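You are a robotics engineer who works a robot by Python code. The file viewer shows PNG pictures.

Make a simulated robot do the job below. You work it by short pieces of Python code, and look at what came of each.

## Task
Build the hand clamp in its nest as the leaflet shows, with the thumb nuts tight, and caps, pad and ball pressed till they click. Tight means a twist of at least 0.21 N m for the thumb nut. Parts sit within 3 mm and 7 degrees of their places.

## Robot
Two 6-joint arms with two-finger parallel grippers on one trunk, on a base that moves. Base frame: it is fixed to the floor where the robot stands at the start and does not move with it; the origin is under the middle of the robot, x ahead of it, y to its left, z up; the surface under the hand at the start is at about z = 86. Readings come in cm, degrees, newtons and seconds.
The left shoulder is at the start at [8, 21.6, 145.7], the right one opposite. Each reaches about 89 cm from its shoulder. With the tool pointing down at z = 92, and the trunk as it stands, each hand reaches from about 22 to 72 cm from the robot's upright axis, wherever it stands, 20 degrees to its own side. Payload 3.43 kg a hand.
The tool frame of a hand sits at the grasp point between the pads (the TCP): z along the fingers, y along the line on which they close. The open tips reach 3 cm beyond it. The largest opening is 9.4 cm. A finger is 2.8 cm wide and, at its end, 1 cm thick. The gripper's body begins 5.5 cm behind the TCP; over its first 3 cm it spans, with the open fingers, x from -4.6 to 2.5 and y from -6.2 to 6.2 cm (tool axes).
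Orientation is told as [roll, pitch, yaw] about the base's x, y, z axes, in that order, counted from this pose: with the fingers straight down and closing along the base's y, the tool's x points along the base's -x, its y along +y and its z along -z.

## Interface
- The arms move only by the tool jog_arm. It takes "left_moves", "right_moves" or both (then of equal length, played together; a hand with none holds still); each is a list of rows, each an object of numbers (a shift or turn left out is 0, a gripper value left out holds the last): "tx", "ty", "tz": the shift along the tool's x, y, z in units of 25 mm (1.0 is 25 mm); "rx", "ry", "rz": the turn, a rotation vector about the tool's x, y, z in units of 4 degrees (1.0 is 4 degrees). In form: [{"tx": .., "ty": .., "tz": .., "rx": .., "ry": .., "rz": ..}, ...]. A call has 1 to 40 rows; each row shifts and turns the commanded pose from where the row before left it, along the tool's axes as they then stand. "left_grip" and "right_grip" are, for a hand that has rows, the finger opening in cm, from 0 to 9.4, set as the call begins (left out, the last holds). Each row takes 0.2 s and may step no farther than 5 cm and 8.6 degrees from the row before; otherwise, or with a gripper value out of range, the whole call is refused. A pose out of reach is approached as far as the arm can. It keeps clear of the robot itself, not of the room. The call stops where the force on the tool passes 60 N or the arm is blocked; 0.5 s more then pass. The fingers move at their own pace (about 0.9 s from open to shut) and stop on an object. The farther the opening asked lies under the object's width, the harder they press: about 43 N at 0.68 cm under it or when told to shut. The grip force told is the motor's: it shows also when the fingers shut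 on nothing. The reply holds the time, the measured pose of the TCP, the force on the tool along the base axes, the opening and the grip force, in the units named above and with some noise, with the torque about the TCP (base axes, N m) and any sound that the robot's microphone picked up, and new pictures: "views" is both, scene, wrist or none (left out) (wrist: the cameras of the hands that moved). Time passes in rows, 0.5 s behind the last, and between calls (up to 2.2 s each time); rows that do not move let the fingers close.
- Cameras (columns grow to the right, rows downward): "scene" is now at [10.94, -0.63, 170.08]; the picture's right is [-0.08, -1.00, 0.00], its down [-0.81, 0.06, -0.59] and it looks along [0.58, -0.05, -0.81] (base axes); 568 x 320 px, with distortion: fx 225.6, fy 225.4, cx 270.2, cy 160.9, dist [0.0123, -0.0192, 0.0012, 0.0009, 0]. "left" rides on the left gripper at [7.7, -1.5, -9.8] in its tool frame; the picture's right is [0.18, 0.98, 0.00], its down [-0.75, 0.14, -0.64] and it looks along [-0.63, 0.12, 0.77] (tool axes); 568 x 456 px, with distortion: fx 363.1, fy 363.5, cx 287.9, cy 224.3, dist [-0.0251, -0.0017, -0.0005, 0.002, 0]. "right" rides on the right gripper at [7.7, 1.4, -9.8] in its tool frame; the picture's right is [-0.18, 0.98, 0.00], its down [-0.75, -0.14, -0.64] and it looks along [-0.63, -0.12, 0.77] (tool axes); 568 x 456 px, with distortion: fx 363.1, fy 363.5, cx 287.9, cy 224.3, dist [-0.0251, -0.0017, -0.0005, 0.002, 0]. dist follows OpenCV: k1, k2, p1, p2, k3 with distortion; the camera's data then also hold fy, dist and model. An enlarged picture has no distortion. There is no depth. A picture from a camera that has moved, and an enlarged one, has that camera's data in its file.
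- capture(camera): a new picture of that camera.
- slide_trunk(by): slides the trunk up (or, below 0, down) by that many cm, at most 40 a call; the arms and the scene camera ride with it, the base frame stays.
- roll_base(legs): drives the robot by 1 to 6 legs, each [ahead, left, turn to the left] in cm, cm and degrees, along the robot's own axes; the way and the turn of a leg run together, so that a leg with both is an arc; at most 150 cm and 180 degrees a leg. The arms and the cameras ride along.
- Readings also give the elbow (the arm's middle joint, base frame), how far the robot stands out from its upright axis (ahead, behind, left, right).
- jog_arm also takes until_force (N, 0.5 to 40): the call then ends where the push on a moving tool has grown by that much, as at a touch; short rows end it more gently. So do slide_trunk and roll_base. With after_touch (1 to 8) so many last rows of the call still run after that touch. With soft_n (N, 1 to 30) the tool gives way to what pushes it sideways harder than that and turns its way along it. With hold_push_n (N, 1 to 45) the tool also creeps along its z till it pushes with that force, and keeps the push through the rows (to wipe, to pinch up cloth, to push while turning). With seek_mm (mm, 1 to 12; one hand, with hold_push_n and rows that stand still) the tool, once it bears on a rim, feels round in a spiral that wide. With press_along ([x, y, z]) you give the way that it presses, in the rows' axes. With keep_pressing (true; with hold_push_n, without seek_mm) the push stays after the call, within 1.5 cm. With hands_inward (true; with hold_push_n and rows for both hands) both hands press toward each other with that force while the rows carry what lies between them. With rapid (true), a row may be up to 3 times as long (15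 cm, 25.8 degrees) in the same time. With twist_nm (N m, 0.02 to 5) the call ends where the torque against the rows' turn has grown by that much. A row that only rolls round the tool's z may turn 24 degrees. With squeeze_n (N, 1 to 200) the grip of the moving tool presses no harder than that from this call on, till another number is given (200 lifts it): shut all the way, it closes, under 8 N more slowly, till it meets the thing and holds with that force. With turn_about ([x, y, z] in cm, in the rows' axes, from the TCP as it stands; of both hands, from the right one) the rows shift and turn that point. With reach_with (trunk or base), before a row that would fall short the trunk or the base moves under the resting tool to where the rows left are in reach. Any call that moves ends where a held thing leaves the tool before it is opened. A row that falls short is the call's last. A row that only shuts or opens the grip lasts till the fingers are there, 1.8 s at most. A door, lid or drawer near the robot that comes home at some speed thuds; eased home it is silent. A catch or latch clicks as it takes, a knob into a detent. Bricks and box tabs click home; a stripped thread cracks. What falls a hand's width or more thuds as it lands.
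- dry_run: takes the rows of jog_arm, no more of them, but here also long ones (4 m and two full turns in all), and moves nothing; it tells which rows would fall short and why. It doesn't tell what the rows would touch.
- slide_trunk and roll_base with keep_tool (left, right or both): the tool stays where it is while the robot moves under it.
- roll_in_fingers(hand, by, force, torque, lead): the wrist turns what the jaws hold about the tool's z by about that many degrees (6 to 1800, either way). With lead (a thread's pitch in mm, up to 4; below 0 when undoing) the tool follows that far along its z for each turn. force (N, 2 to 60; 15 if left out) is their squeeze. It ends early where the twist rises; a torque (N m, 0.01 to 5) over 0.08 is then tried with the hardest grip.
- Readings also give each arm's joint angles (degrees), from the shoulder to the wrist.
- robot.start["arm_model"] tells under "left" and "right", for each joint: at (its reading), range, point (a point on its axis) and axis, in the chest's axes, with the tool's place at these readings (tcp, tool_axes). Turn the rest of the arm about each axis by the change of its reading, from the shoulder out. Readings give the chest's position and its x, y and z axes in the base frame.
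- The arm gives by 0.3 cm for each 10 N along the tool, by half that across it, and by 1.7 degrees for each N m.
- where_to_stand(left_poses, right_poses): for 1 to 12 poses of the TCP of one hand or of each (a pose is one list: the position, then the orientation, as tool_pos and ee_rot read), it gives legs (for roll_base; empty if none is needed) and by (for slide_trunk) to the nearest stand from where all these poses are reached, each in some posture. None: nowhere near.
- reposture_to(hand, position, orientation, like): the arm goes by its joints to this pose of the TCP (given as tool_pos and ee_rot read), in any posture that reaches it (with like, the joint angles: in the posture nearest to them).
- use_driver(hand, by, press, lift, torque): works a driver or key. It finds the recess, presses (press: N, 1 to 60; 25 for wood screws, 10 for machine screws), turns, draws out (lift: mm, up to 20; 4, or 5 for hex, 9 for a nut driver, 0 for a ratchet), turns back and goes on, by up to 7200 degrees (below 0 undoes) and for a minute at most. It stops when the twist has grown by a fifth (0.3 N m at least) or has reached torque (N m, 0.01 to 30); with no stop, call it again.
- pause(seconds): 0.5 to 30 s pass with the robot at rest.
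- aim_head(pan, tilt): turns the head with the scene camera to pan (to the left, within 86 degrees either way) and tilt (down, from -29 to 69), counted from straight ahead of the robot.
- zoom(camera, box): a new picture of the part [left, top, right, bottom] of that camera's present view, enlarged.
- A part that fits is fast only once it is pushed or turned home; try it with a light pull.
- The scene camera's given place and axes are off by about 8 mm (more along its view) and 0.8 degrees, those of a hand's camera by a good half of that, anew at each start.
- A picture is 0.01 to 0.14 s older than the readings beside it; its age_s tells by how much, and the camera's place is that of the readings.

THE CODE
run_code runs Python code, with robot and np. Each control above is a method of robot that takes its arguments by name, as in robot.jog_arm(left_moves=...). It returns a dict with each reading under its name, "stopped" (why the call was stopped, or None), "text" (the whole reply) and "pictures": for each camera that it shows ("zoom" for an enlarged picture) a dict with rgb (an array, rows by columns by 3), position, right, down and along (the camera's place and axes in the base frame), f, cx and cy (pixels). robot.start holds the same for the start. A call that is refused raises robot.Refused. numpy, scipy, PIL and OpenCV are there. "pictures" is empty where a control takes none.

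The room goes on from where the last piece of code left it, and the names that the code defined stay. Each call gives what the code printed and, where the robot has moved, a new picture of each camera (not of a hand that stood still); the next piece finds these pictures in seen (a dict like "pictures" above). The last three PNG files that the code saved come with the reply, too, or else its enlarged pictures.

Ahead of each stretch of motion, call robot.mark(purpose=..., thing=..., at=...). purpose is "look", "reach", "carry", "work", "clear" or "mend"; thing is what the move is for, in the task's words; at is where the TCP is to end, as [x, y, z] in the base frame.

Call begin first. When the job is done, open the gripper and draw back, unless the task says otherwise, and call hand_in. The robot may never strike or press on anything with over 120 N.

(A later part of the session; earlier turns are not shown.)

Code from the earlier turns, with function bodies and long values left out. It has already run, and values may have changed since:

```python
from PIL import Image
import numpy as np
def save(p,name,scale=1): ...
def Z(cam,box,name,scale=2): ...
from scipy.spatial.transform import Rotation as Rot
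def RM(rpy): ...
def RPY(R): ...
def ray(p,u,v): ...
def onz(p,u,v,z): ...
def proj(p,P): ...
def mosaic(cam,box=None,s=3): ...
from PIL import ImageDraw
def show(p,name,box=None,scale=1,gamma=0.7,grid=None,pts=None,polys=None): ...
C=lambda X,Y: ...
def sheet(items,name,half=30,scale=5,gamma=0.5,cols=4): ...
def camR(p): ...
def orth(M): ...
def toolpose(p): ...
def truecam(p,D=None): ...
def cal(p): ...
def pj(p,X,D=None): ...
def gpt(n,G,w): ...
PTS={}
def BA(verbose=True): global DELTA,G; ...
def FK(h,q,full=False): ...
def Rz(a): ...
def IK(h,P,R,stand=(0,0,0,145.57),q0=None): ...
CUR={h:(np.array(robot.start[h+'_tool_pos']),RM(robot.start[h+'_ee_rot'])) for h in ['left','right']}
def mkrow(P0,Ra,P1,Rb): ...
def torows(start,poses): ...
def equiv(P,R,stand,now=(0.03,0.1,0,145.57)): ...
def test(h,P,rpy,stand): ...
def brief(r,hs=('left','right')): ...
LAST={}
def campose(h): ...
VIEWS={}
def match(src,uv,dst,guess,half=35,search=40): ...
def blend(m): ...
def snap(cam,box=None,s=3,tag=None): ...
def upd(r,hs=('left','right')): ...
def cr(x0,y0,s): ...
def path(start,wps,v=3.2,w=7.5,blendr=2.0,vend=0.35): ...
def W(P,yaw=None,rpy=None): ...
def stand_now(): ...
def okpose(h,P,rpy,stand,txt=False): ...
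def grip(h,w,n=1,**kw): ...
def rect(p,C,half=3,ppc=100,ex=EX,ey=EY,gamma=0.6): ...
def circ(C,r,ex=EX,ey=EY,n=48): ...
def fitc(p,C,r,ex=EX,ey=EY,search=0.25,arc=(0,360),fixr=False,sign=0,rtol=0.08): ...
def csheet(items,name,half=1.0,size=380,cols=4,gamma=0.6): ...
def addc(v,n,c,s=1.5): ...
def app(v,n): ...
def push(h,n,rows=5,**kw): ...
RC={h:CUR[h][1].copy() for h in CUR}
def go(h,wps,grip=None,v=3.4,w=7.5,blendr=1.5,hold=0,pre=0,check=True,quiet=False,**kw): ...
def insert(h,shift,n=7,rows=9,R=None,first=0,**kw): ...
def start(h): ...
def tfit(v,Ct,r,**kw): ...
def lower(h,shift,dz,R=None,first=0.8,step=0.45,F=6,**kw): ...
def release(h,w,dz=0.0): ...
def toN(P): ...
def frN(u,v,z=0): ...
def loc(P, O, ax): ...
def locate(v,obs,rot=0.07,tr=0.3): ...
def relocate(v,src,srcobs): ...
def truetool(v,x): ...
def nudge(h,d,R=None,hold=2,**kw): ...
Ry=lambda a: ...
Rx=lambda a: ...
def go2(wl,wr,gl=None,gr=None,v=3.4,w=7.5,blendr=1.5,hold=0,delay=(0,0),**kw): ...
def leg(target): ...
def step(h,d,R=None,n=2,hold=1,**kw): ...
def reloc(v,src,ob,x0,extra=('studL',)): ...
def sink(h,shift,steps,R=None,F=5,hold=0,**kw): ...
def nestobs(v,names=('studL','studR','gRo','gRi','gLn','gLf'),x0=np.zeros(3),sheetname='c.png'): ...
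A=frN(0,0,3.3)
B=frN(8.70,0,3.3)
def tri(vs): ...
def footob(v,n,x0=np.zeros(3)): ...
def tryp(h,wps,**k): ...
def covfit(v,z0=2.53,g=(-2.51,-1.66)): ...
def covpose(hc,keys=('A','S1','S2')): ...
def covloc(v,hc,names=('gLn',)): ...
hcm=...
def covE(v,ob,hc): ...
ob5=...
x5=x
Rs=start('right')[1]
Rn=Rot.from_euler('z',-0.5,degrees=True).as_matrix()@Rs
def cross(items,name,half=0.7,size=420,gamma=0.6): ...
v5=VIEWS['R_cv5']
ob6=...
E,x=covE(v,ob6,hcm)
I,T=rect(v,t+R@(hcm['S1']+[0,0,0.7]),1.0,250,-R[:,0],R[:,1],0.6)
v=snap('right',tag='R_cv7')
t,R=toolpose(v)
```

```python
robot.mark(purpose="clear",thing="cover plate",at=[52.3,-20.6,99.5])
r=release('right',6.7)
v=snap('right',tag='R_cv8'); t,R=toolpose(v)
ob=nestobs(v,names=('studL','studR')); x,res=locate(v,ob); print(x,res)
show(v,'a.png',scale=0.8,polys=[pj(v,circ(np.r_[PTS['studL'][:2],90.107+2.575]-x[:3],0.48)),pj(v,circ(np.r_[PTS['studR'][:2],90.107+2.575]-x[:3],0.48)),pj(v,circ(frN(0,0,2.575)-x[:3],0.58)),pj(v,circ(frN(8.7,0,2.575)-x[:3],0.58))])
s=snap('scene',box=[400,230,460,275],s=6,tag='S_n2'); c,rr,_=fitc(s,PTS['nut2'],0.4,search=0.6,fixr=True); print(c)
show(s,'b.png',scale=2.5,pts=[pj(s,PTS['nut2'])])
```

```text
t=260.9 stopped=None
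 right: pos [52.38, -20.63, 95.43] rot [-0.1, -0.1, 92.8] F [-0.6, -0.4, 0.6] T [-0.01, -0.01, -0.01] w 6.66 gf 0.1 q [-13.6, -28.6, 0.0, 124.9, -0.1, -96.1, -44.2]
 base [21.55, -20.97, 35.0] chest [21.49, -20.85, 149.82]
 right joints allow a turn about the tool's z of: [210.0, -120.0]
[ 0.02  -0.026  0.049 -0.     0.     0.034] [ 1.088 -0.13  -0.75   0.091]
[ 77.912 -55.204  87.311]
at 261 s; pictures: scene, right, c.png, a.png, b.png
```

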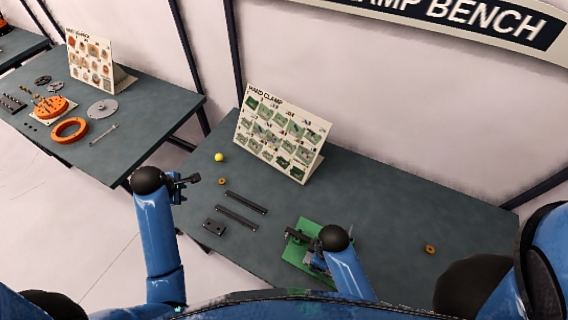

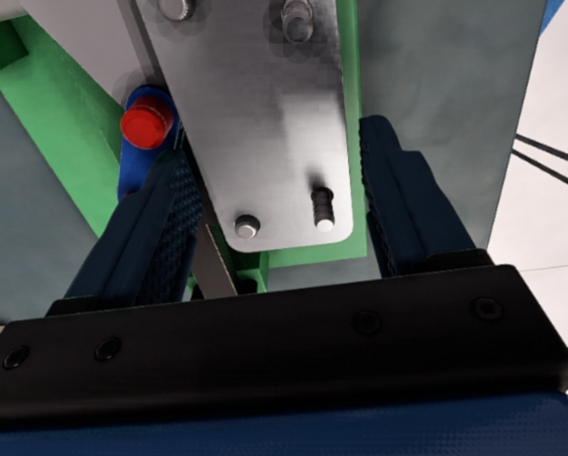

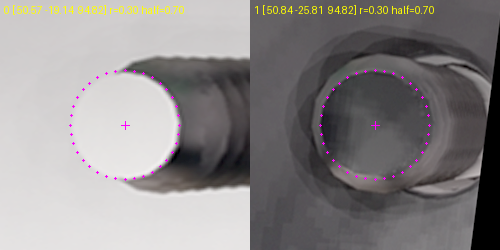

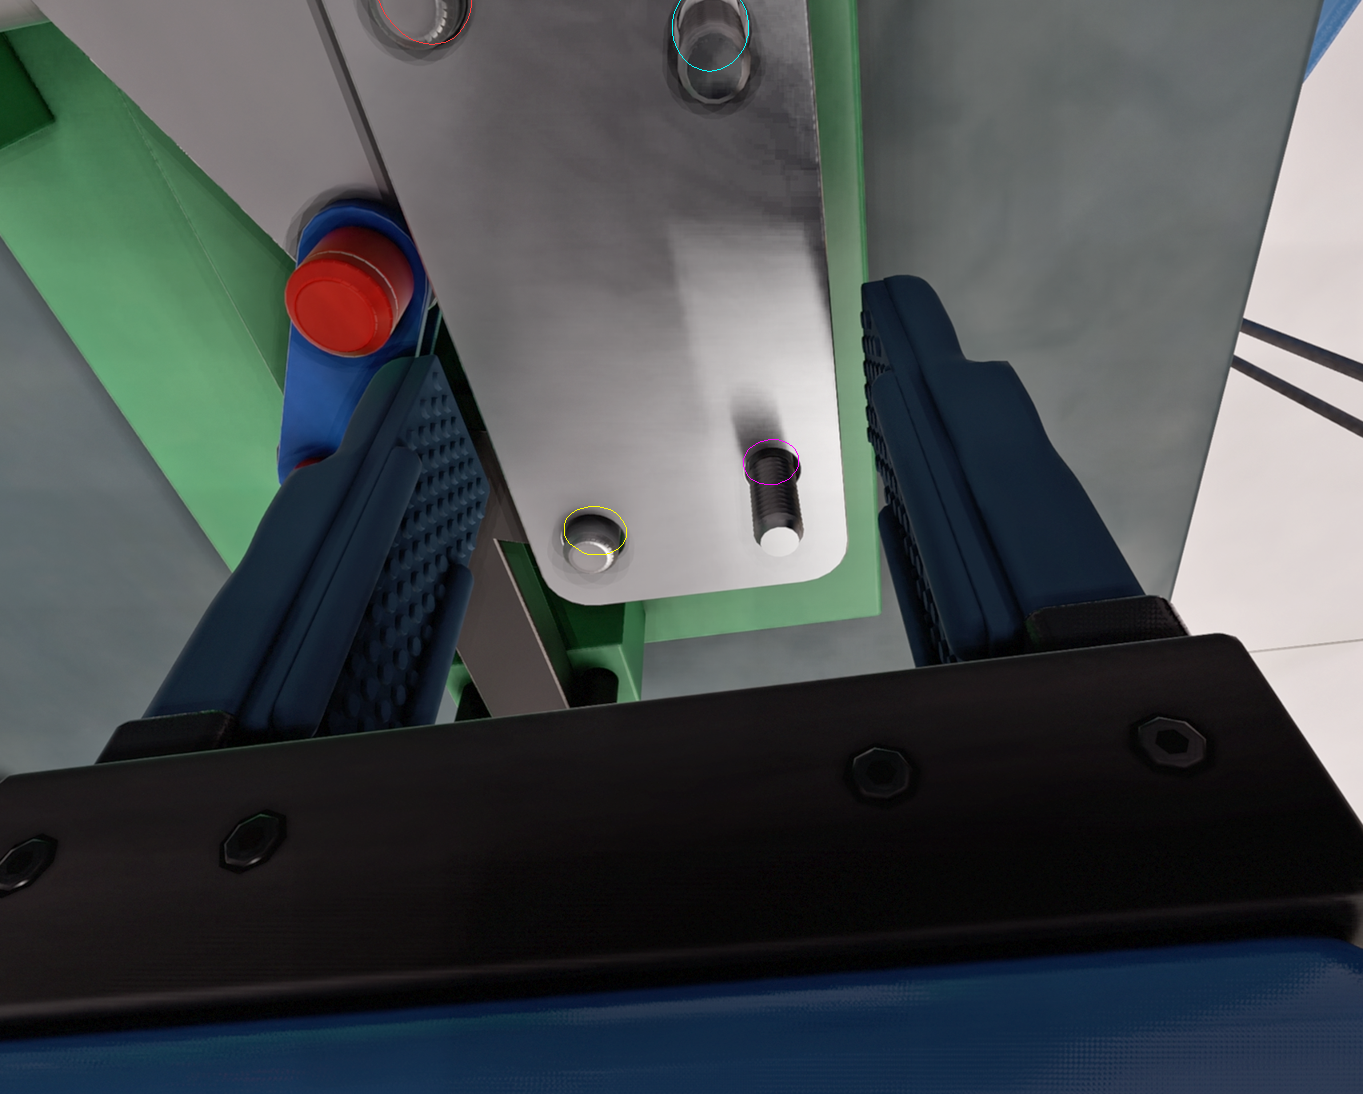

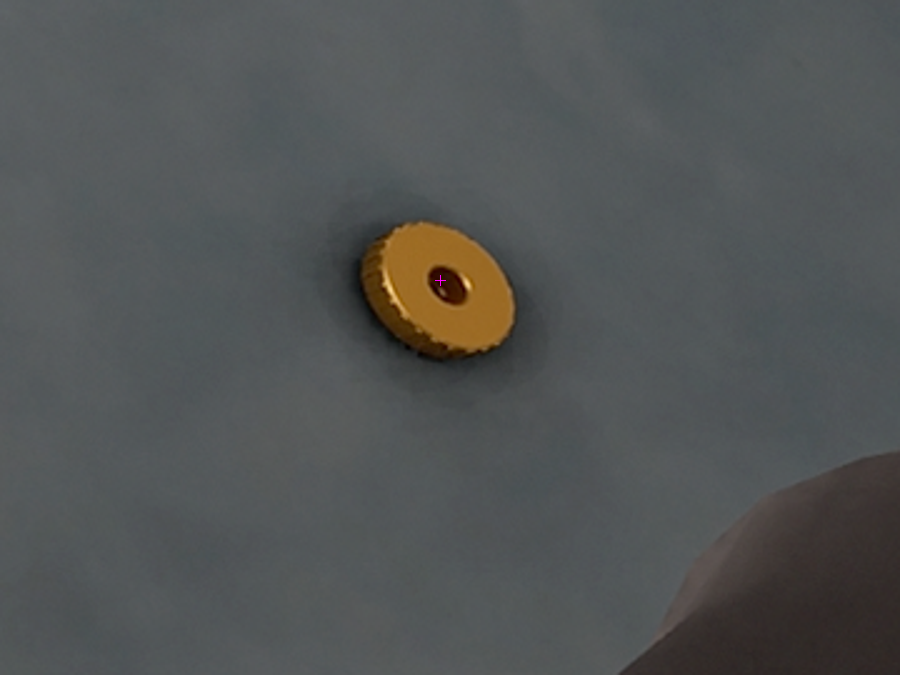

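```python
def zfit(v,x,xy,z0,r,**kw):
    """height of a circle whose centre lies on the vertical through xy"""
    c,r_,s=fitc(v,np.r_[xy,z0]-x[:3],r,**kw); o,_=truecam(v); d=c-o; o2=o+x[:3]
    k=np.dot(np.asarray(xy)-o2[:2],d[:2])/np.dot(d[:2],d[:2]); X=o2+k*d
    return X,r_*k,(v,c,r_)
its=[]
for tag in ('R_s2h','R_s2g','R_s2b'):
    q=VIEWS[tag]; ob=nestobs(q,names=('studL','studR') if tag!='R_s2b' else ('studL','gLf')); xq,res=locate(q,ob)
    X,r_,it=zfit(q,xq,PTS['studL'][:2],92.1,0.75,search=0.3,rtol=0.06); print(tag,'spacer L top',toN(X),r_); its.append(it)
    X,r_,it=zfit(q,xq,A[:2],91.95,1.045,search=0.3,fixr=True); print(tag,'washer A top',toN(X),r_); its.append(it)
X,r_,it=zfit(v,x,PTS['studL'][:2],92.9,0.47,search=0.2,fixr=True,arc=(190,350)); print('cover S1',toN(X)); its.append(it)
X,r_,it=zfit(v,x,A[:2],92.9,0.57,search=0.2,fixr=True,arc=(190,350)); print('cover A',toN(X)); its.append(it)
csheet(its,'a.png',gamma=0.45)
```

```text
R_s2h spacer L top [ 0.961 -3.398  2.038] 0.7901388153802337
R_s2h washer A top [0.033 0.017 2.004] 1.030189648501793
R_s2g spacer L top [ 0.958 -3.4    1.993] 0.793520962153083
R_s2g washer A top [0.015 0.008 1.955] 1.0347592047520344
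R_s2b spacer L top [ 0.962 -3.398  2.061] 0.7924563755957686
R_s2b washer A top [-0.033 -0.018  1.91 ] 1.0408276562246717
cover S1 [ 0.981 -3.381  2.791]
cover A [0.009 0.025 2.786]
at 261 s; pictures: c.png, a.png
```

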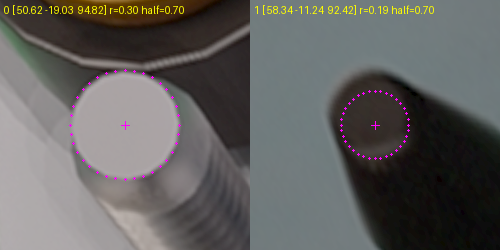

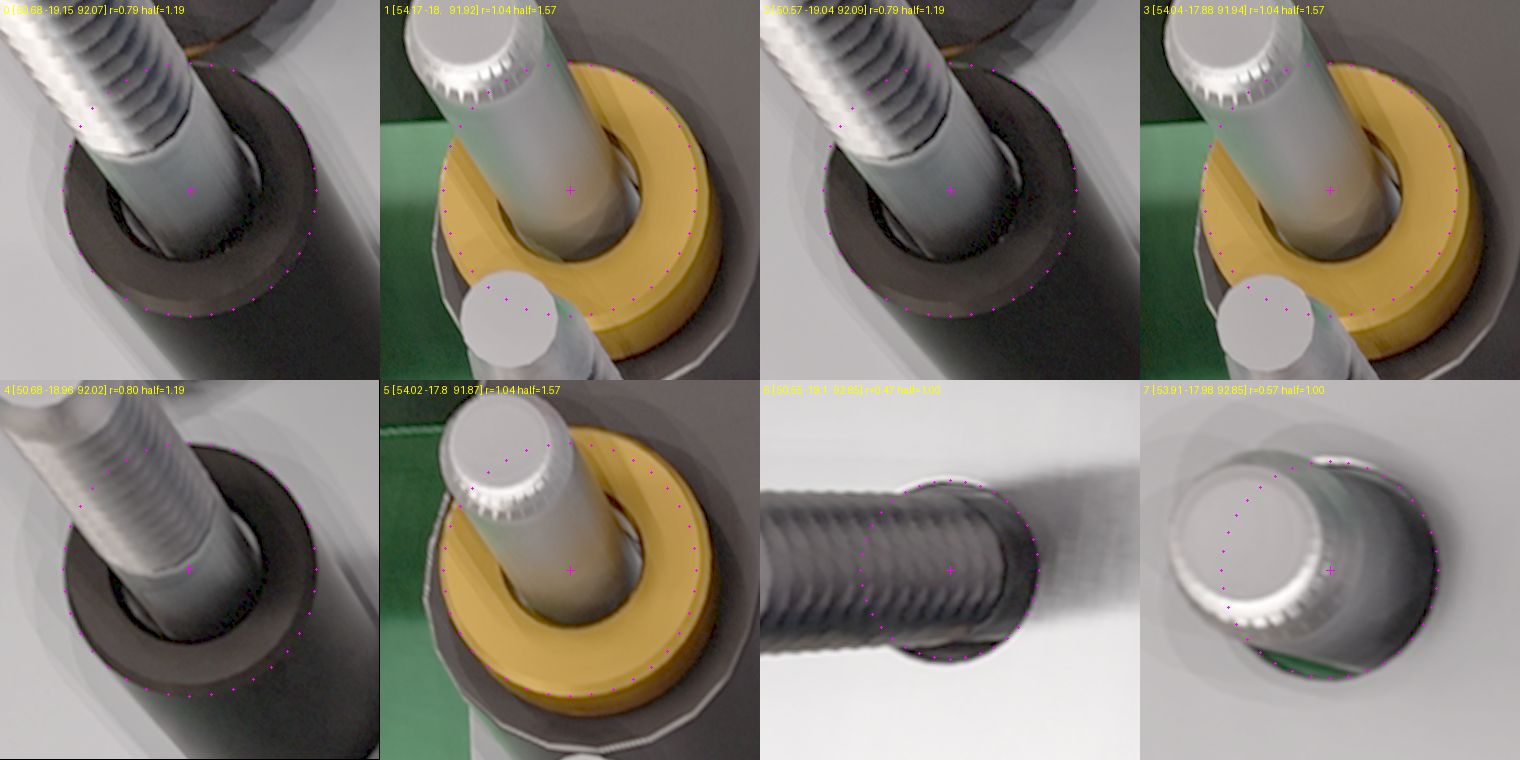

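```python
n2=np.array([77.95,-55.05,87.31])
robot.mark(purpose="reach",thing="thumb nut",at=[77.95,-55.05,89.8])
P0=CUR['right'][0]
for mid in ([[60,-23.5,100.0],[71,-36,98.5]],[[61,-22.5,100.0],[73,-35,98.5]]):
    wps=[W([P0[0],P0[1],100.0],92.8),W(mid[0],86),W(mid[1],72),W([n2[0]-0.5,n2[1]+1.5,95.5],60),W([n2[0],n2[1],94.2],60),W([n2[0],n2[1],92.0],60)]
    tx=tryp('right',wps,blendr=1.2); print(tx)
    if 'every row is in reach' in tx: break
else: raise Exception('none')
r=go('right',wps,hold=2,blendr=1.2)
v=snap('right',tag='R_n2'); t,R=toolpose(v)
c,rr,sc=fitc(v,n2,0.42,search=0.5,rtol=0.08); co,ro,sc=fitc(v,c,1.4,search=0.2,rtol=0.2); print(c,rr,co,ro,R.T@(c-t))
csheet([(v,c,rr),(v,co,ro)],'b.png',size=600,half=1.0)
show(v,'a.png',box=[400,100,1300,800])
```

```text
every row is in reach
t=264.9 stopped=None
 right: pos [78.05, -54.96, 92.17] rot [0.1, 0.0, 60.0] F [0.6, -0.1, -0.1] T [-0.02, 0.02, 0.01] w 6.66 gf 0.1 q [64.3, 11.9, 0.0, 80.4, 0.0, -92.4, -89.3]
 base [21.55, -20.96, 35.0] chest [21.5, -20.85, 149.82]
 right joints allow a turn about the tool's z of: [260.0, -80.0]
 off [0.01  0.105 0.158] [0.134 0.094 0.021] 20 rows
[ 78.001 -54.985  87.31 ] 0.43351317424986324 [ 77.996 -54.991  87.31 ] 1.499559799304734 [ 0.02  -0.067  4.848]
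at 265 s; pictures: scene, right, b.png, a.png
```

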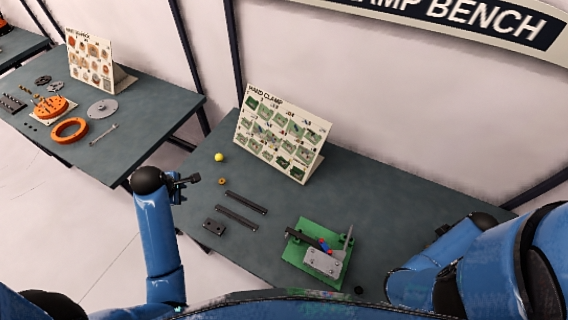

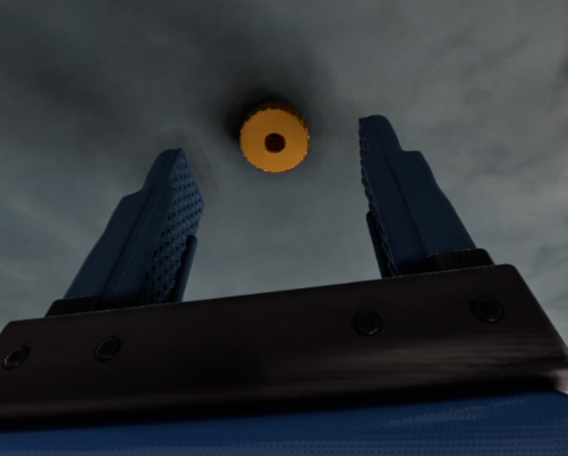

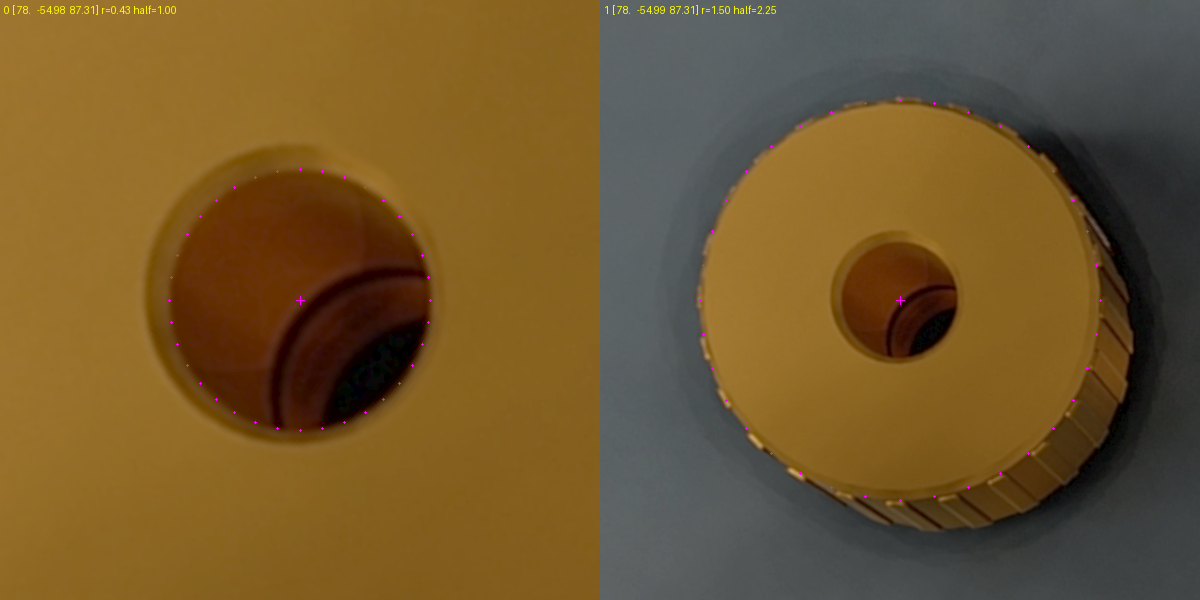

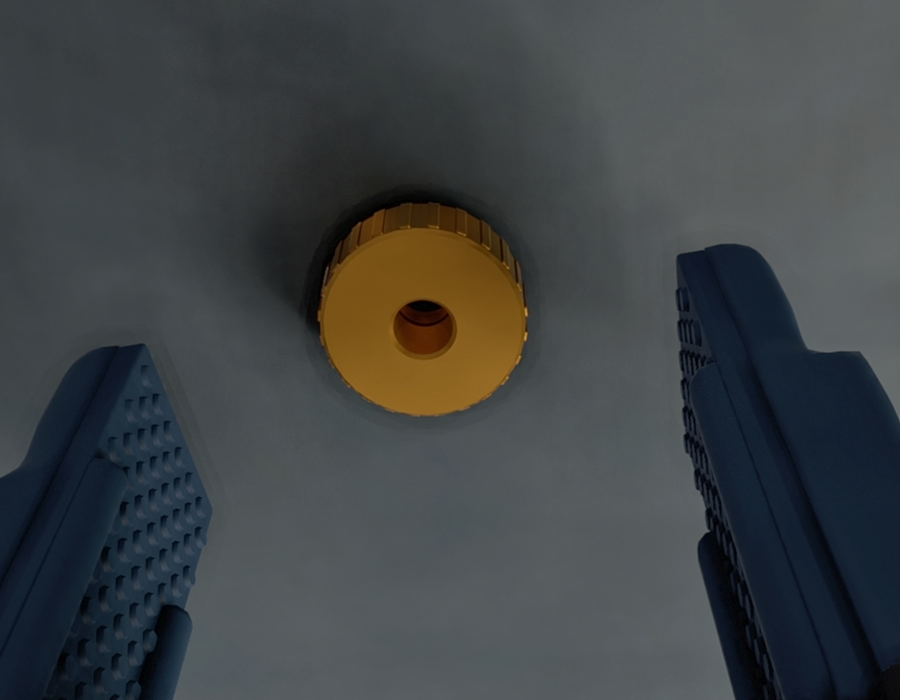

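```python
r=step('right',[0.04,-0.03,-2.35],n=3,hold=1,right_grip=4.2)
v=snap('right',tag='R_n2b'); t,R=toolpose(v)
c,rr,sc=fitc(v,c,0.435,search=0.3,fixr=True); ct=R.T@(c-t); print(c,ct)
if abs(ct[0])<0.12 and abs(ct[1])<0.25 and 2.3<ct[2]<2.65:
    r=grip('right',0,squeeze_n=25)
    v=snap('right',tag='R_n2c')
    ct1,rr,it=tfit(v,[ct[0],0,ct[2]],0.435,search=0.25); print(ct1,rr)
    ct2,rr2,it2=tfit(v,ct1,1.5,search=0.15,rtol=0.05); print(ct2,rr2)
    csheet([it,it2],'a.png',size=500)
else: show(v,'a.png',box=[400,100,1300,800])
```

```text
t=266.1 stopped=None
 right: pos [78.05, -54.92, 89.76] rot [0.1, 0.0, 60.0] F [-0.5, -0.2, 0.5] T [-0.01, 0.0, 0.05] w 4.16 gf 0.1 q [64.2, 12.6, 0.0, 75.1, 0.0, -87.7, -89.3]
 base [21.55, -20.96, 35.0] chest [21.5, -20.85, 149.82]
 right joints allow a turn about the tool's z of: [260.0, -80.0]
 moved [ 0.095 -0.039 -2.423]
[ 77.994 -54.994  87.31 ] [0.038 0.044 2.426]
t=267.2 stopped=None
 right: pos [78.1, -54.92, 89.77] rot [0.1, 0.0, 60.0] F [-0.4, -0.6, -0.2] T [0.02, 0.03, 0.05] w 2.92 gf 23.1 q [64.2, 12.6, 0.0, 75.1, 0.0, -87.8, -89.3]
 base [21.55, -20.96, 35.0] chest [21.53, -20.87, 149.81]
 right joints allow a turn about the tool's z of: [260.0, -80.0]
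[-0.017  0.016  2.426] 0.4693422403600568
[ 0.013 -0.012  2.426] 1.504233206123859
at 267 s; pictures: scene, right, a.png
```

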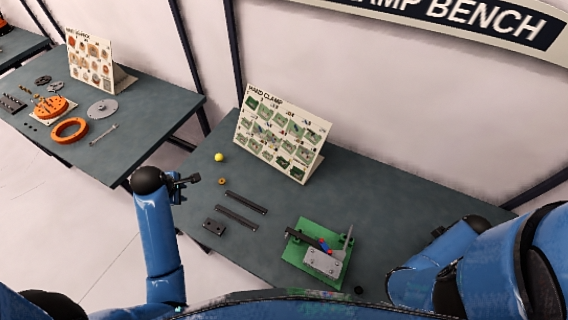

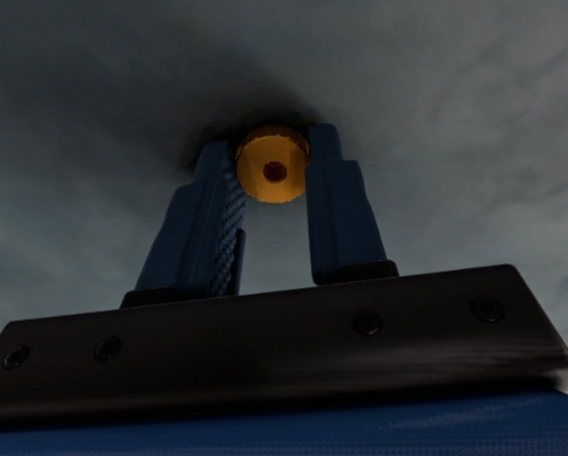

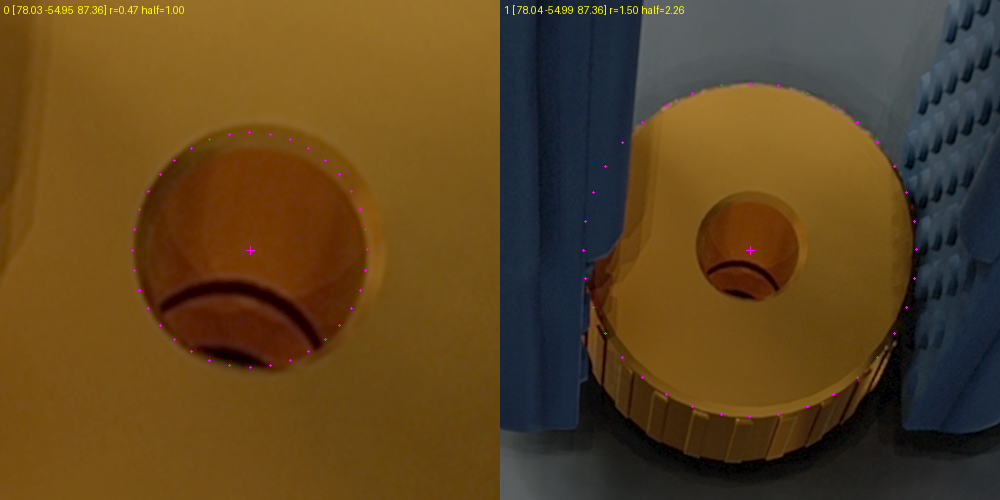

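```python
cn=np.array([0.0,-0.015,3.76]); YW=60
R=RM([0,0,YW]); Pt=PTS['studR']-R@cn
robot.mark(purpose="carry",thing="thumb nut",at=[float(Pt[0]),float(Pt[1]),98.4])
P0=CUR['right'][0]
for mid in ([[71,-36,100.0],[60,-25.5,100.4]],[[72,-34,100.0],[60,-24,100.4]]):
    wps=[W([P0[0]-0.1,P0[1]+0.2,93.5],YW)]+[W(m,YW) for m in mid]+[W([Pt[0],Pt[1],100.4],YW),W([Pt[0],Pt[1],99.4],YW)]
    tx=tryp('right',wps,blendr=1.0); print(tx)
    if 'every row is in reach' in tx: break
else: raise Exception('none')
r=go('right',wps,hold=2,blendr=1.0)
v=snap('right',tag='R_n2d')
show(v,'a.png',pts=[pj(v,PTS[n]) for n in ('studL','studR','gRo','gRi','gLn','gLf','nestNL','nestNR')]+[pj(v,A),pj(v,B)])
```

```text
every row is in reach
t=271.5 stopped=None
 right: pos [50.84, -25.8, 99.08] rot [0.1, 0.0, 60.0] F [0.5, 0.1, -0.9] T [0.02, 0.02, -0.01] w 2.92 gf 23.0 q [-3.2, -36.7, 0.0, 135.4, 0.1, -98.8, -21.9]
 base [21.55, -20.96, 35.0] chest [21.5, -20.87, 149.82]
 right joints allow a turn about the tool's z of: [190.0, -150.0]
 off [-0.063  0.067 -0.309] [0.058 0.021 0.075] 19 rows
at 271 s; pictures: scene, right, a.png
```

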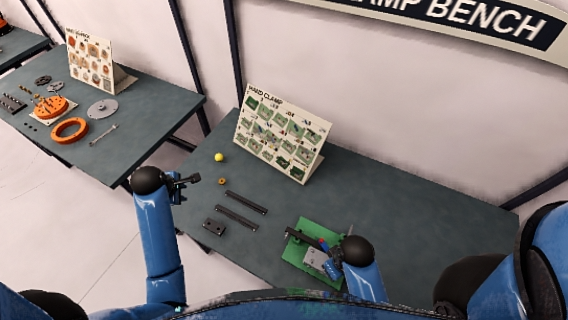

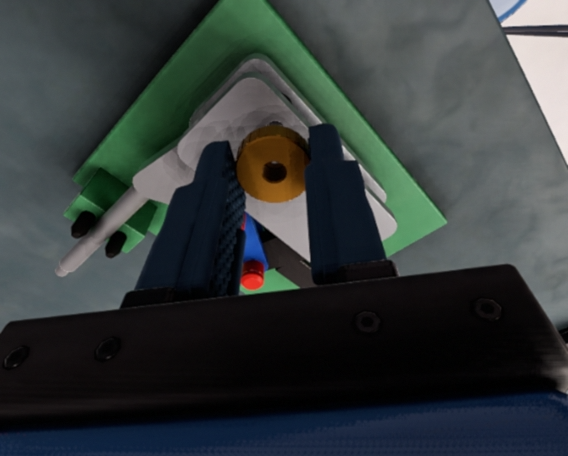

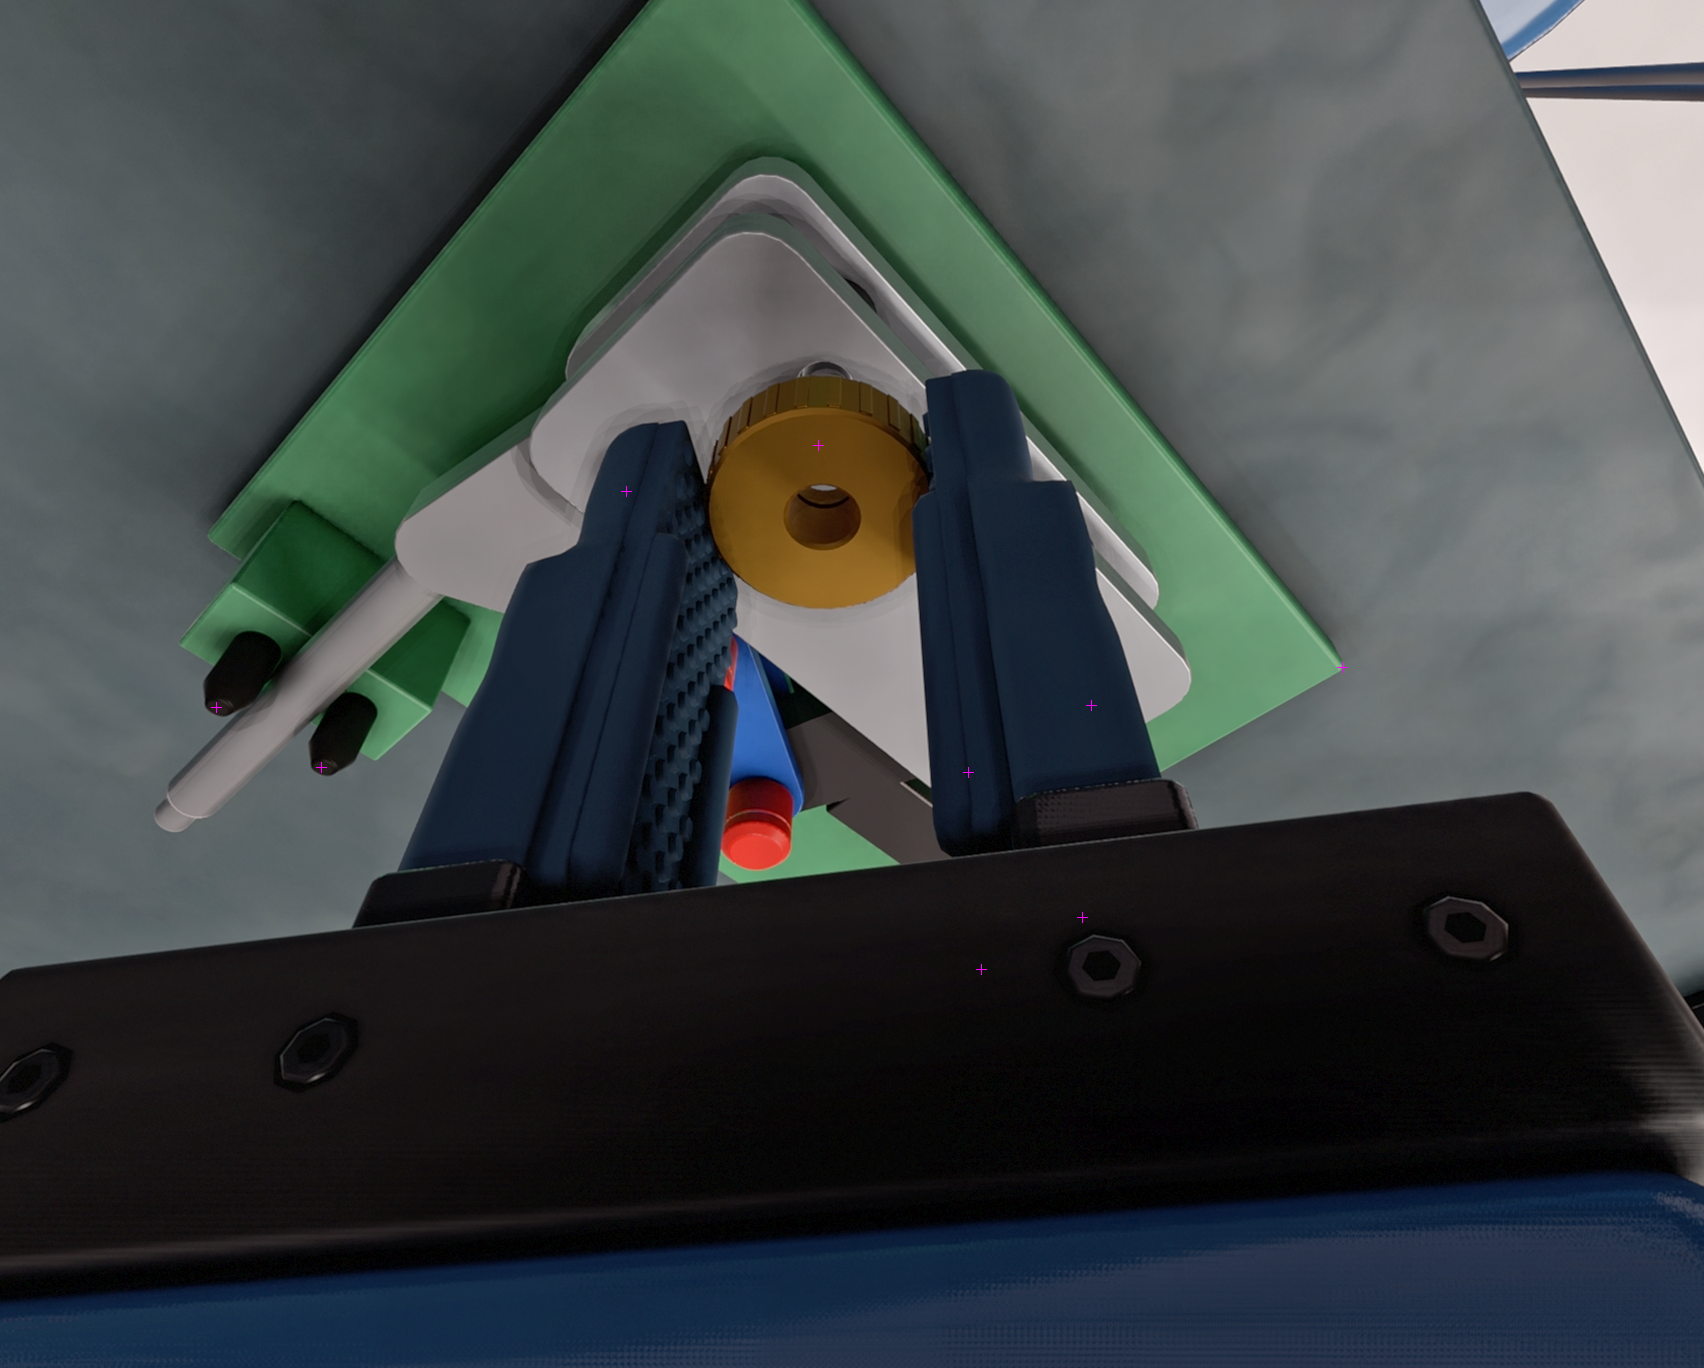

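```python
def holeob(v,n,r=0.48,z=2.79,span=60):
    F=np.r_[PTS[n][:2],90.107+z]; o,_=truecam(v); d=o-F; a=np.degrees(np.arctan2(d[1],d[0]))
    c,r_,s=fitc(v,F,r,search=0.2,arc=(a-span,a+span),fixr=True); return (F,pj(v,c),2.5),(v,c,r_)
ob=nestobs(v,names=('gRo','gRi')); o1,i1=holeob(v,'studR')
ct2,rr2,it2=tfit(v,[0,0,2.426],1.5,search=0.15,rtol=0.05); print(ct2,rr2)
csheet([i1,it2,(v,PTS['nestNL'],0.01)],'b.png',size=420,half=0.8)
for o in (ob,ob+[o1]):
    x,res=locate(v,o); t,R=truetool(v,x); e=t+R@cn-PTS['studR']; print(x,res,'nut-stud',e)
```

```text
[-0.036 -0.02   2.426] 1.4593311106530134
[ 0.096 -0.031  0.025  0.001 -0.001 -0.002] [ 0.456 -0.242 -0.534  0.281] nut-stud [0.031 0.041 0.542]
[-0.073 -0.086  0.148  0.    -0.011  0.016] [ 0.779  0.295 -0.578  0.601 -0.177 -0.673] nut-stud [-0.137 -0.015  0.664]
at 271 s; pictures: c.png, b.png
```

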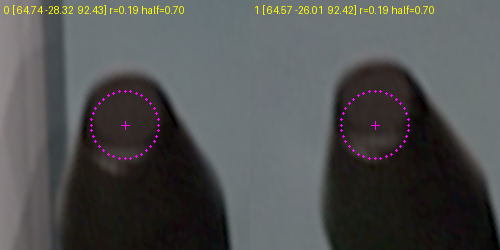

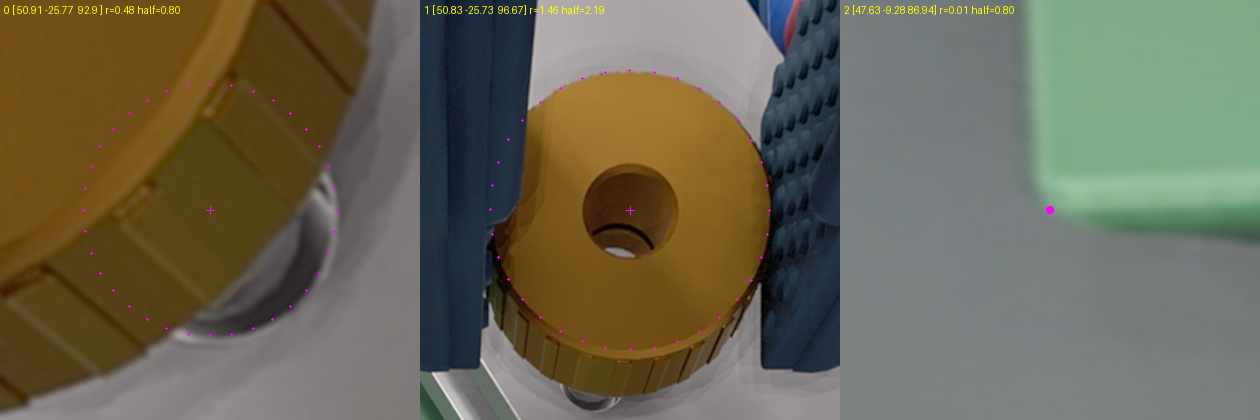

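```python
r=sink('right',[0.06,-0.01],[0.25,0.25,0.15,0.15,0.2,0.2,0.25,0.25,0.3,0.3],F=4,hold=1)
v=snap('right',tag='R_n2e')
ob=nestobs(v,names=('gRo','gRi')); t,R=toolpose(v); print('nut bottom',toN(t+R@cn))
show(v,'a.png',box=[400,100,1300,800])
```

```text
t=274.1 stopped=stopped in row 11 (right hand): the force on the tool changed by as much as was asked; the commanded pose now lies on the row's line, as far along as the tool got
 right: pos [50.87, -25.73, 97.13] rot [0.2, 0.0, 60.0] F [-1.0, 0.4, 1.4] T [-0.01, -0.01, 0.04] w 2.92 gf 22.9 q [-2.7, -36.6, 0.0, 132.0, 0.2, -95.5, -22.3]
 base [21.55, -20.97, 35.0] chest [21.49, -20.85, 149.81]
 right joints allow a turn about the tool's z of: [190.0, -150.0] | stopped in row 11 (right hand): the force on the tool changed by as much as was asked; the commanded pose now lies on the row's line, as far along as the tool got
 now [ 50.801 -25.764  97.103] moved [ 0.006 -0.009 -1.988]
nut bottom [ 7.621 -3.455  3.236]
at 274 s; pictures: scene, right, c.png, a.png
```

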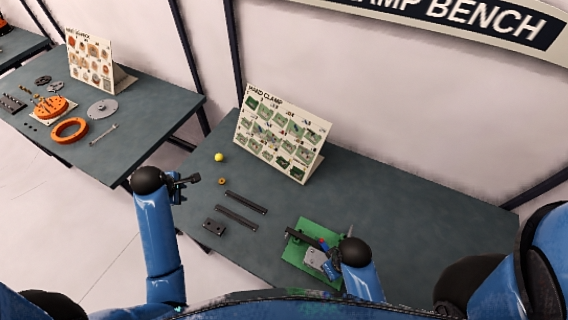

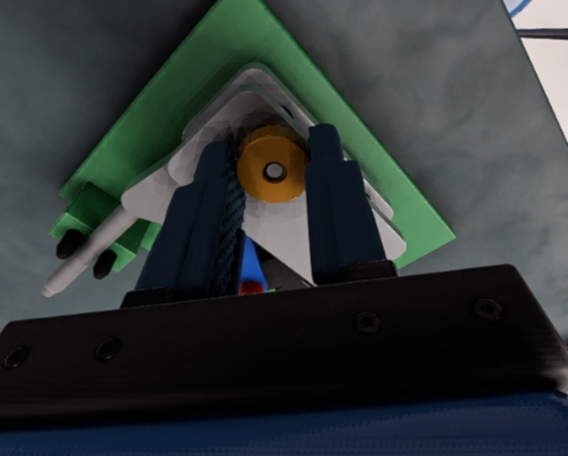

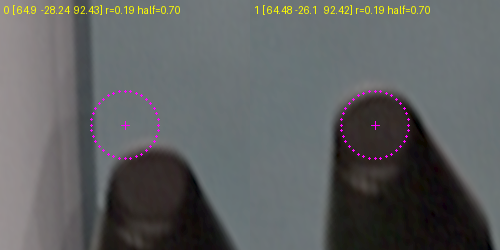

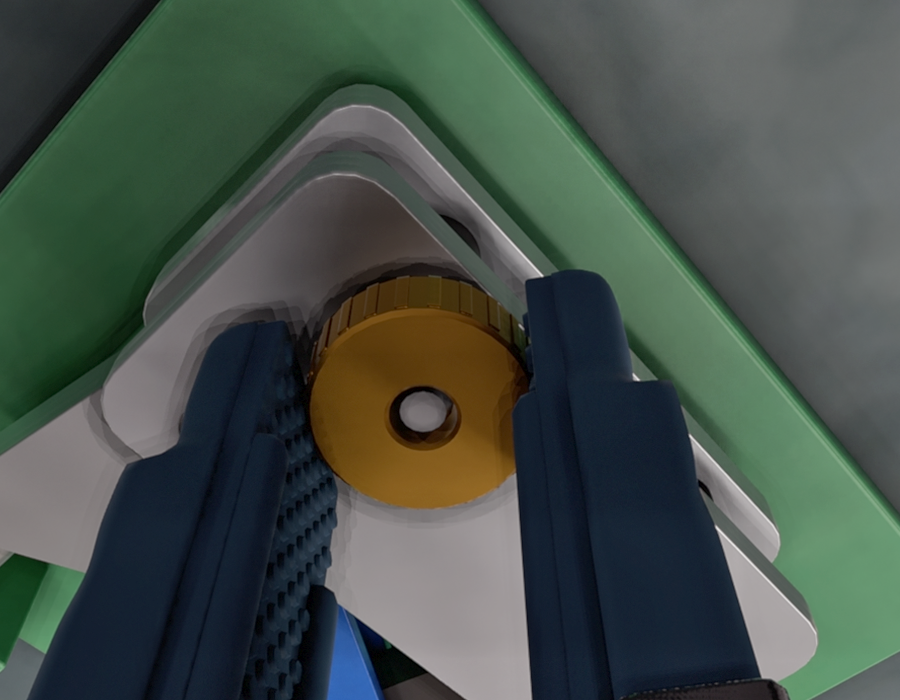

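```python
t,R=toolpose(v); zt=(t[2]+0.09)-94.82
cs_,rr,it=tfit(v,[0,0,zt],0.3,search=0.2,fixr=True); print('stud top in tool',cs_)
ct2,rr2,it2=tfit(v,[0,0,2.426],1.46,search=0.15,fixr=True); print(ct2,rr2)
ch,rh,it3=tfit(v,[-0.02,-0.02,2.426],0.5,search=0.06,fixr=True); print(ch)
csheet([it,it2,it3],'a.png',size=450)
print(LAST['text'])
```

```text
stud top in tool [0.087 0.014 2.373]
[-0.046 -0.013  2.426] 1.46
[-0.036 -0.015  2.426]
time_s: 274.1
left_tool_pos: [44.19, 27.85, 107.7]
left_ee_rot: [-19.8, 1.0, 127.3]
left_contact_force: [-0.1, -0.9, 0.3]
left_torque: [-0.01, 0.01, -0.01]
left_width: 3.11
left_gripper_force: 0.1
left_joint angles: [9.5, -1.1, 0.0, 122.8, 3.4, -102.1, 84.2]
left_elbow: [17.68, 3.47, 113.37]
right_tool_pos: [50.87, -25.73, 97.13]
right_ee_rot: [0.2, 0.0, 60.0]
right_contact_force: [-1.0, 0.4, 1.4]
right_torque: [-0.01, -0.01, 0.04]
right_width: 2.92
right_gripper_force: 22.9
right_joint angles: [-2.7, -36.6, 0.0, 132.0, 0.2, -95.5, -22.3]
right_elbow: [25.81, -45.58, 118.41]
right joints allow a turn about the tool's z of: [190.0, -150.0]
trunk travel left (down, up): [-82.9, 1.1]
robot x, y, heading: [21.55, -20.97, 35.0]
stands out: [50.0, 39.2, 34.0, 37.6]
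chest position: [21.49, -20.85, 149.81]
chest axes: [[0.8191, 0.5736, -0.0001], [-0.5736, 0.8191, -0.0001], [0.0001, 0.0001, 1.0]]
head pan, tilt: [-4.5, 54.1]
stopped in row 11 (right hand): the force on the tool changed by as much as was asked; the commanded pose now lies on the row's line, as far along as the tool got
at 274 s; pictures: a.png
```

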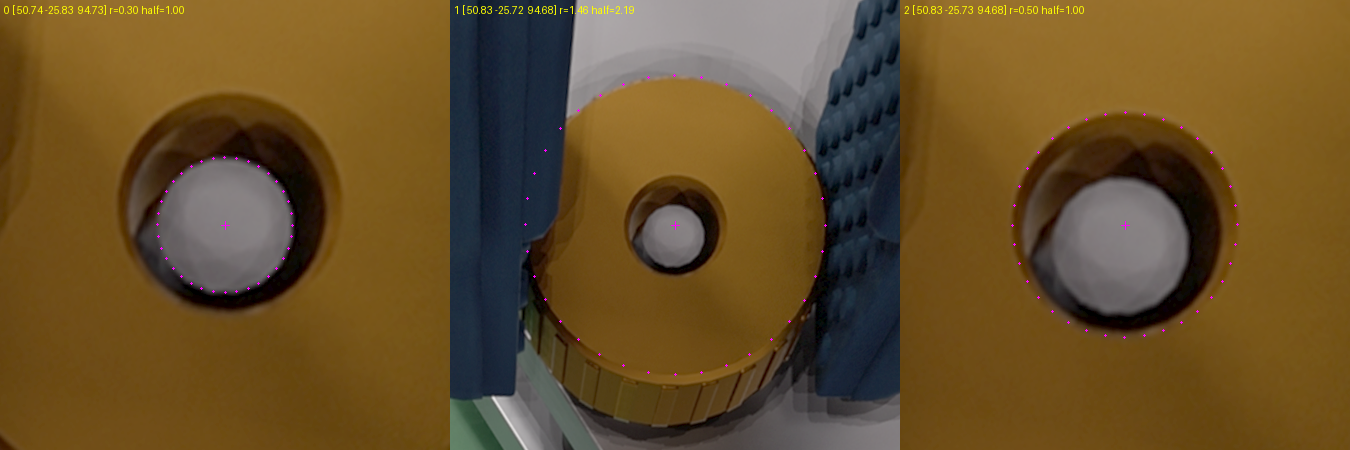

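```python
robot.mark(purpose="work",thing="thumb nut",at=[50.85,-25.8,96.7])
rows=[{'tx':0}]*2+[{'rz':2.0}]+[{'rz':4.0}]*10
print(robot.dry_run(right_moves=rows)['text'][:200])
z0=CUR['right'][0][2]
r=robot.jog_arm(right_moves=rows,hold_push_n=5,twist_nm=0.15); upd(r,('right',)); RC['right']=RM([0,0,r['right_ee_rot'][2]]); brief(r,('right',)); print(CUR['right'][0][2]-z0); print(r['text'][-200:])
v=snap('right',tag='R_n2f'); t,R=toolpose(v)
def nutdepth(v,name='a.png',z=2.35):
    ch,rh,it3=tfit(v,[0.0,-0.015,z],0.5,search=0.12,fixr=True)
    ct2,rr2,it2=tfit(v,ch,1.455,search=0.1,fixr=True)
    cs_,rr,it=tfit(v,ch,0.3,search=0.45,fixr=True,sign=-1); print('nut top',ch,ct2,'stud top on that plane',cs_,'stud above nut',round((ch[0]-cs_[0])/0.63,3))
    csheet([it,it2],name,size=450)
nutdepth(v)
```

```text
every row is in reach
t=277.2 stopped=None
 right: pos [50.83, -25.74, 97.19] rot [-0.3, 0.0, -107.9] F [-1.1, -2.8, 3.8] T [-0.03, 0.07, 0.04] w 2.92 gf 23.0 q [-2.3, -36.6, 0.0, 131.8, 0.3, -95.4, 145.3]
 base [21.54, -20.96, 35.0] chest [21.58, -20.96, 149.77]
 right joints allow a turn about the tool's z of: [20.0, -310.0]
0.079949070049679
6, 35.0]
stands out: [50.0, 39.2, 34.0, 37.6]
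chest position: [21.58, -20.96, 149.77]
chest axes: [[0.819, 0.5737, 0.0003], [-0.5737, 0.819, -0.0003], [-0.0004, 0.0, 1.0]]
head pan, tilt: [-4.5, 54.1]
nut top [-0.008 -0.01   2.35 ] [-0.018 -0.008  2.35 ] stud top on that plane [0.055 0.005 2.35 ] stud above nut -0.101
at 277 s; pictures: scene, right, a.png
```

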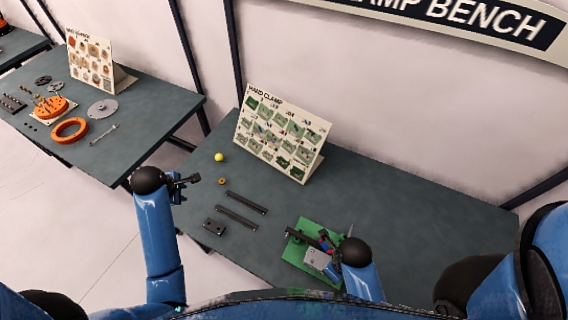

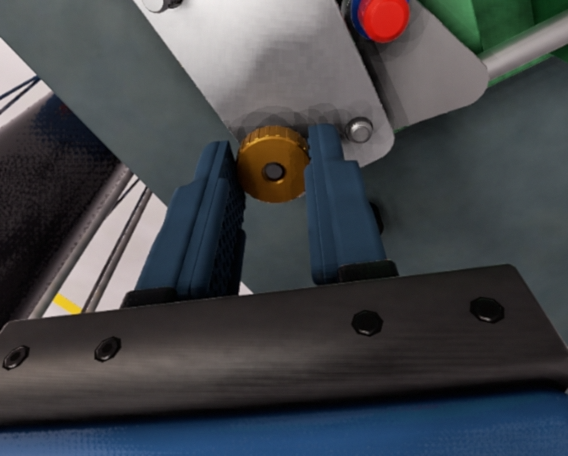

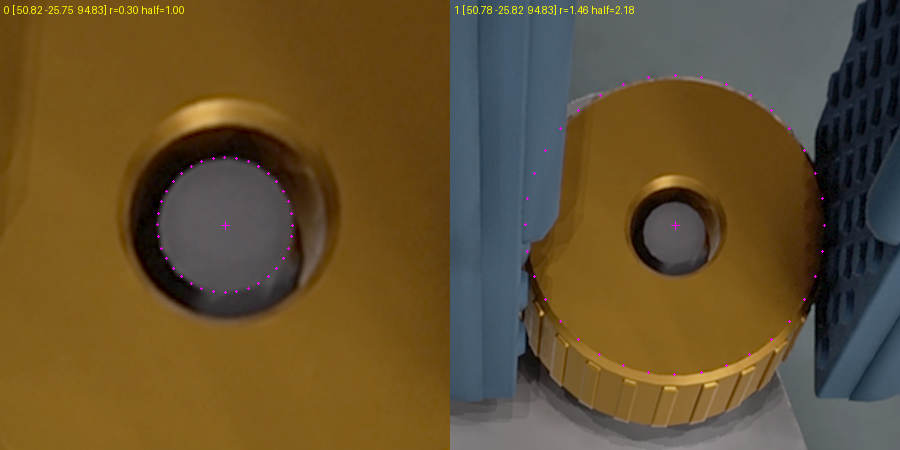

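```python
r=robot.roll_in_fingers(hand='right',by=1080,force=15,torque=0.3,lead=1.25); upd(r,('right',)); RC['right']=RM([0,0,r['right_ee_rot'][2]]); brief(r,('right',)); print(r['text'][-700:])
v=snap('right',tag='R_n2g'); nutdepth(v); show(v,'b.png',scale=0.7)
```

```text
t=337.4 stopped=None
 right: pos [50.9, -25.86, 96.74] rot [-0.4, 0.5, -108.4] F [-0.8, 0.9, 0.4] T [0.0, 0.01, -0.01] w 4.54 gf 0.1 q [-1.9, -36.7, 0.0, 131.1, 0.6, -94.2, 145.4]
 base [21.55, -20.96, 35.0] chest [21.56, -20.9, 149.74]
 fingers rolled: 900.0 | strokes: 6
.0, 122.8, 3.4, -102.1, 84.2]
left_elbow: [17.68, 3.47, 113.37]
right_tool_pos: [50.9, -25.86, 96.74]
right_ee_rot: [-0.4, 0.5, -108.4]
right_contact_force: [-0.8, 0.9, 0.4]
right_mean force: [0.09, 0.13, -0.25]
right_torque: [0.0, 0.01, -0.01]
right_width: 4.54
right_gripper_force: 0.1
right_joint angles: [-1.9, -36.7, 0.0, 131.1, 0.6, -94.2, 145.4]
right_elbow: [25.26, -45.02, 118.54]
trunk travel left (down, up): [-82.9, 1.1]
robot x, y, heading: [21.55, -20.96, 35.0]
stands out: [50.0, 39.2, 34.0, 37.6]
chest position: [21.56, -20.9, 149.74]
chest axes: [[0.8191, 0.5737, -0.0001], [-0.5737, 0.8191, 0.0], [0.0001, 0.0001, 1.0]]
head pan, tilt: [-4.5, 54.1]
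fingers rolled: 900.0
strokes: 6
nut top [-0.129  0.024  2.35 ] [-0.159 -0.036  2.35 ] stud top on that plane [-0.313 -0.069  2.35 ] stud above nut 0.291
at 337 s; pictures: scene, right, a.png, b.png
```

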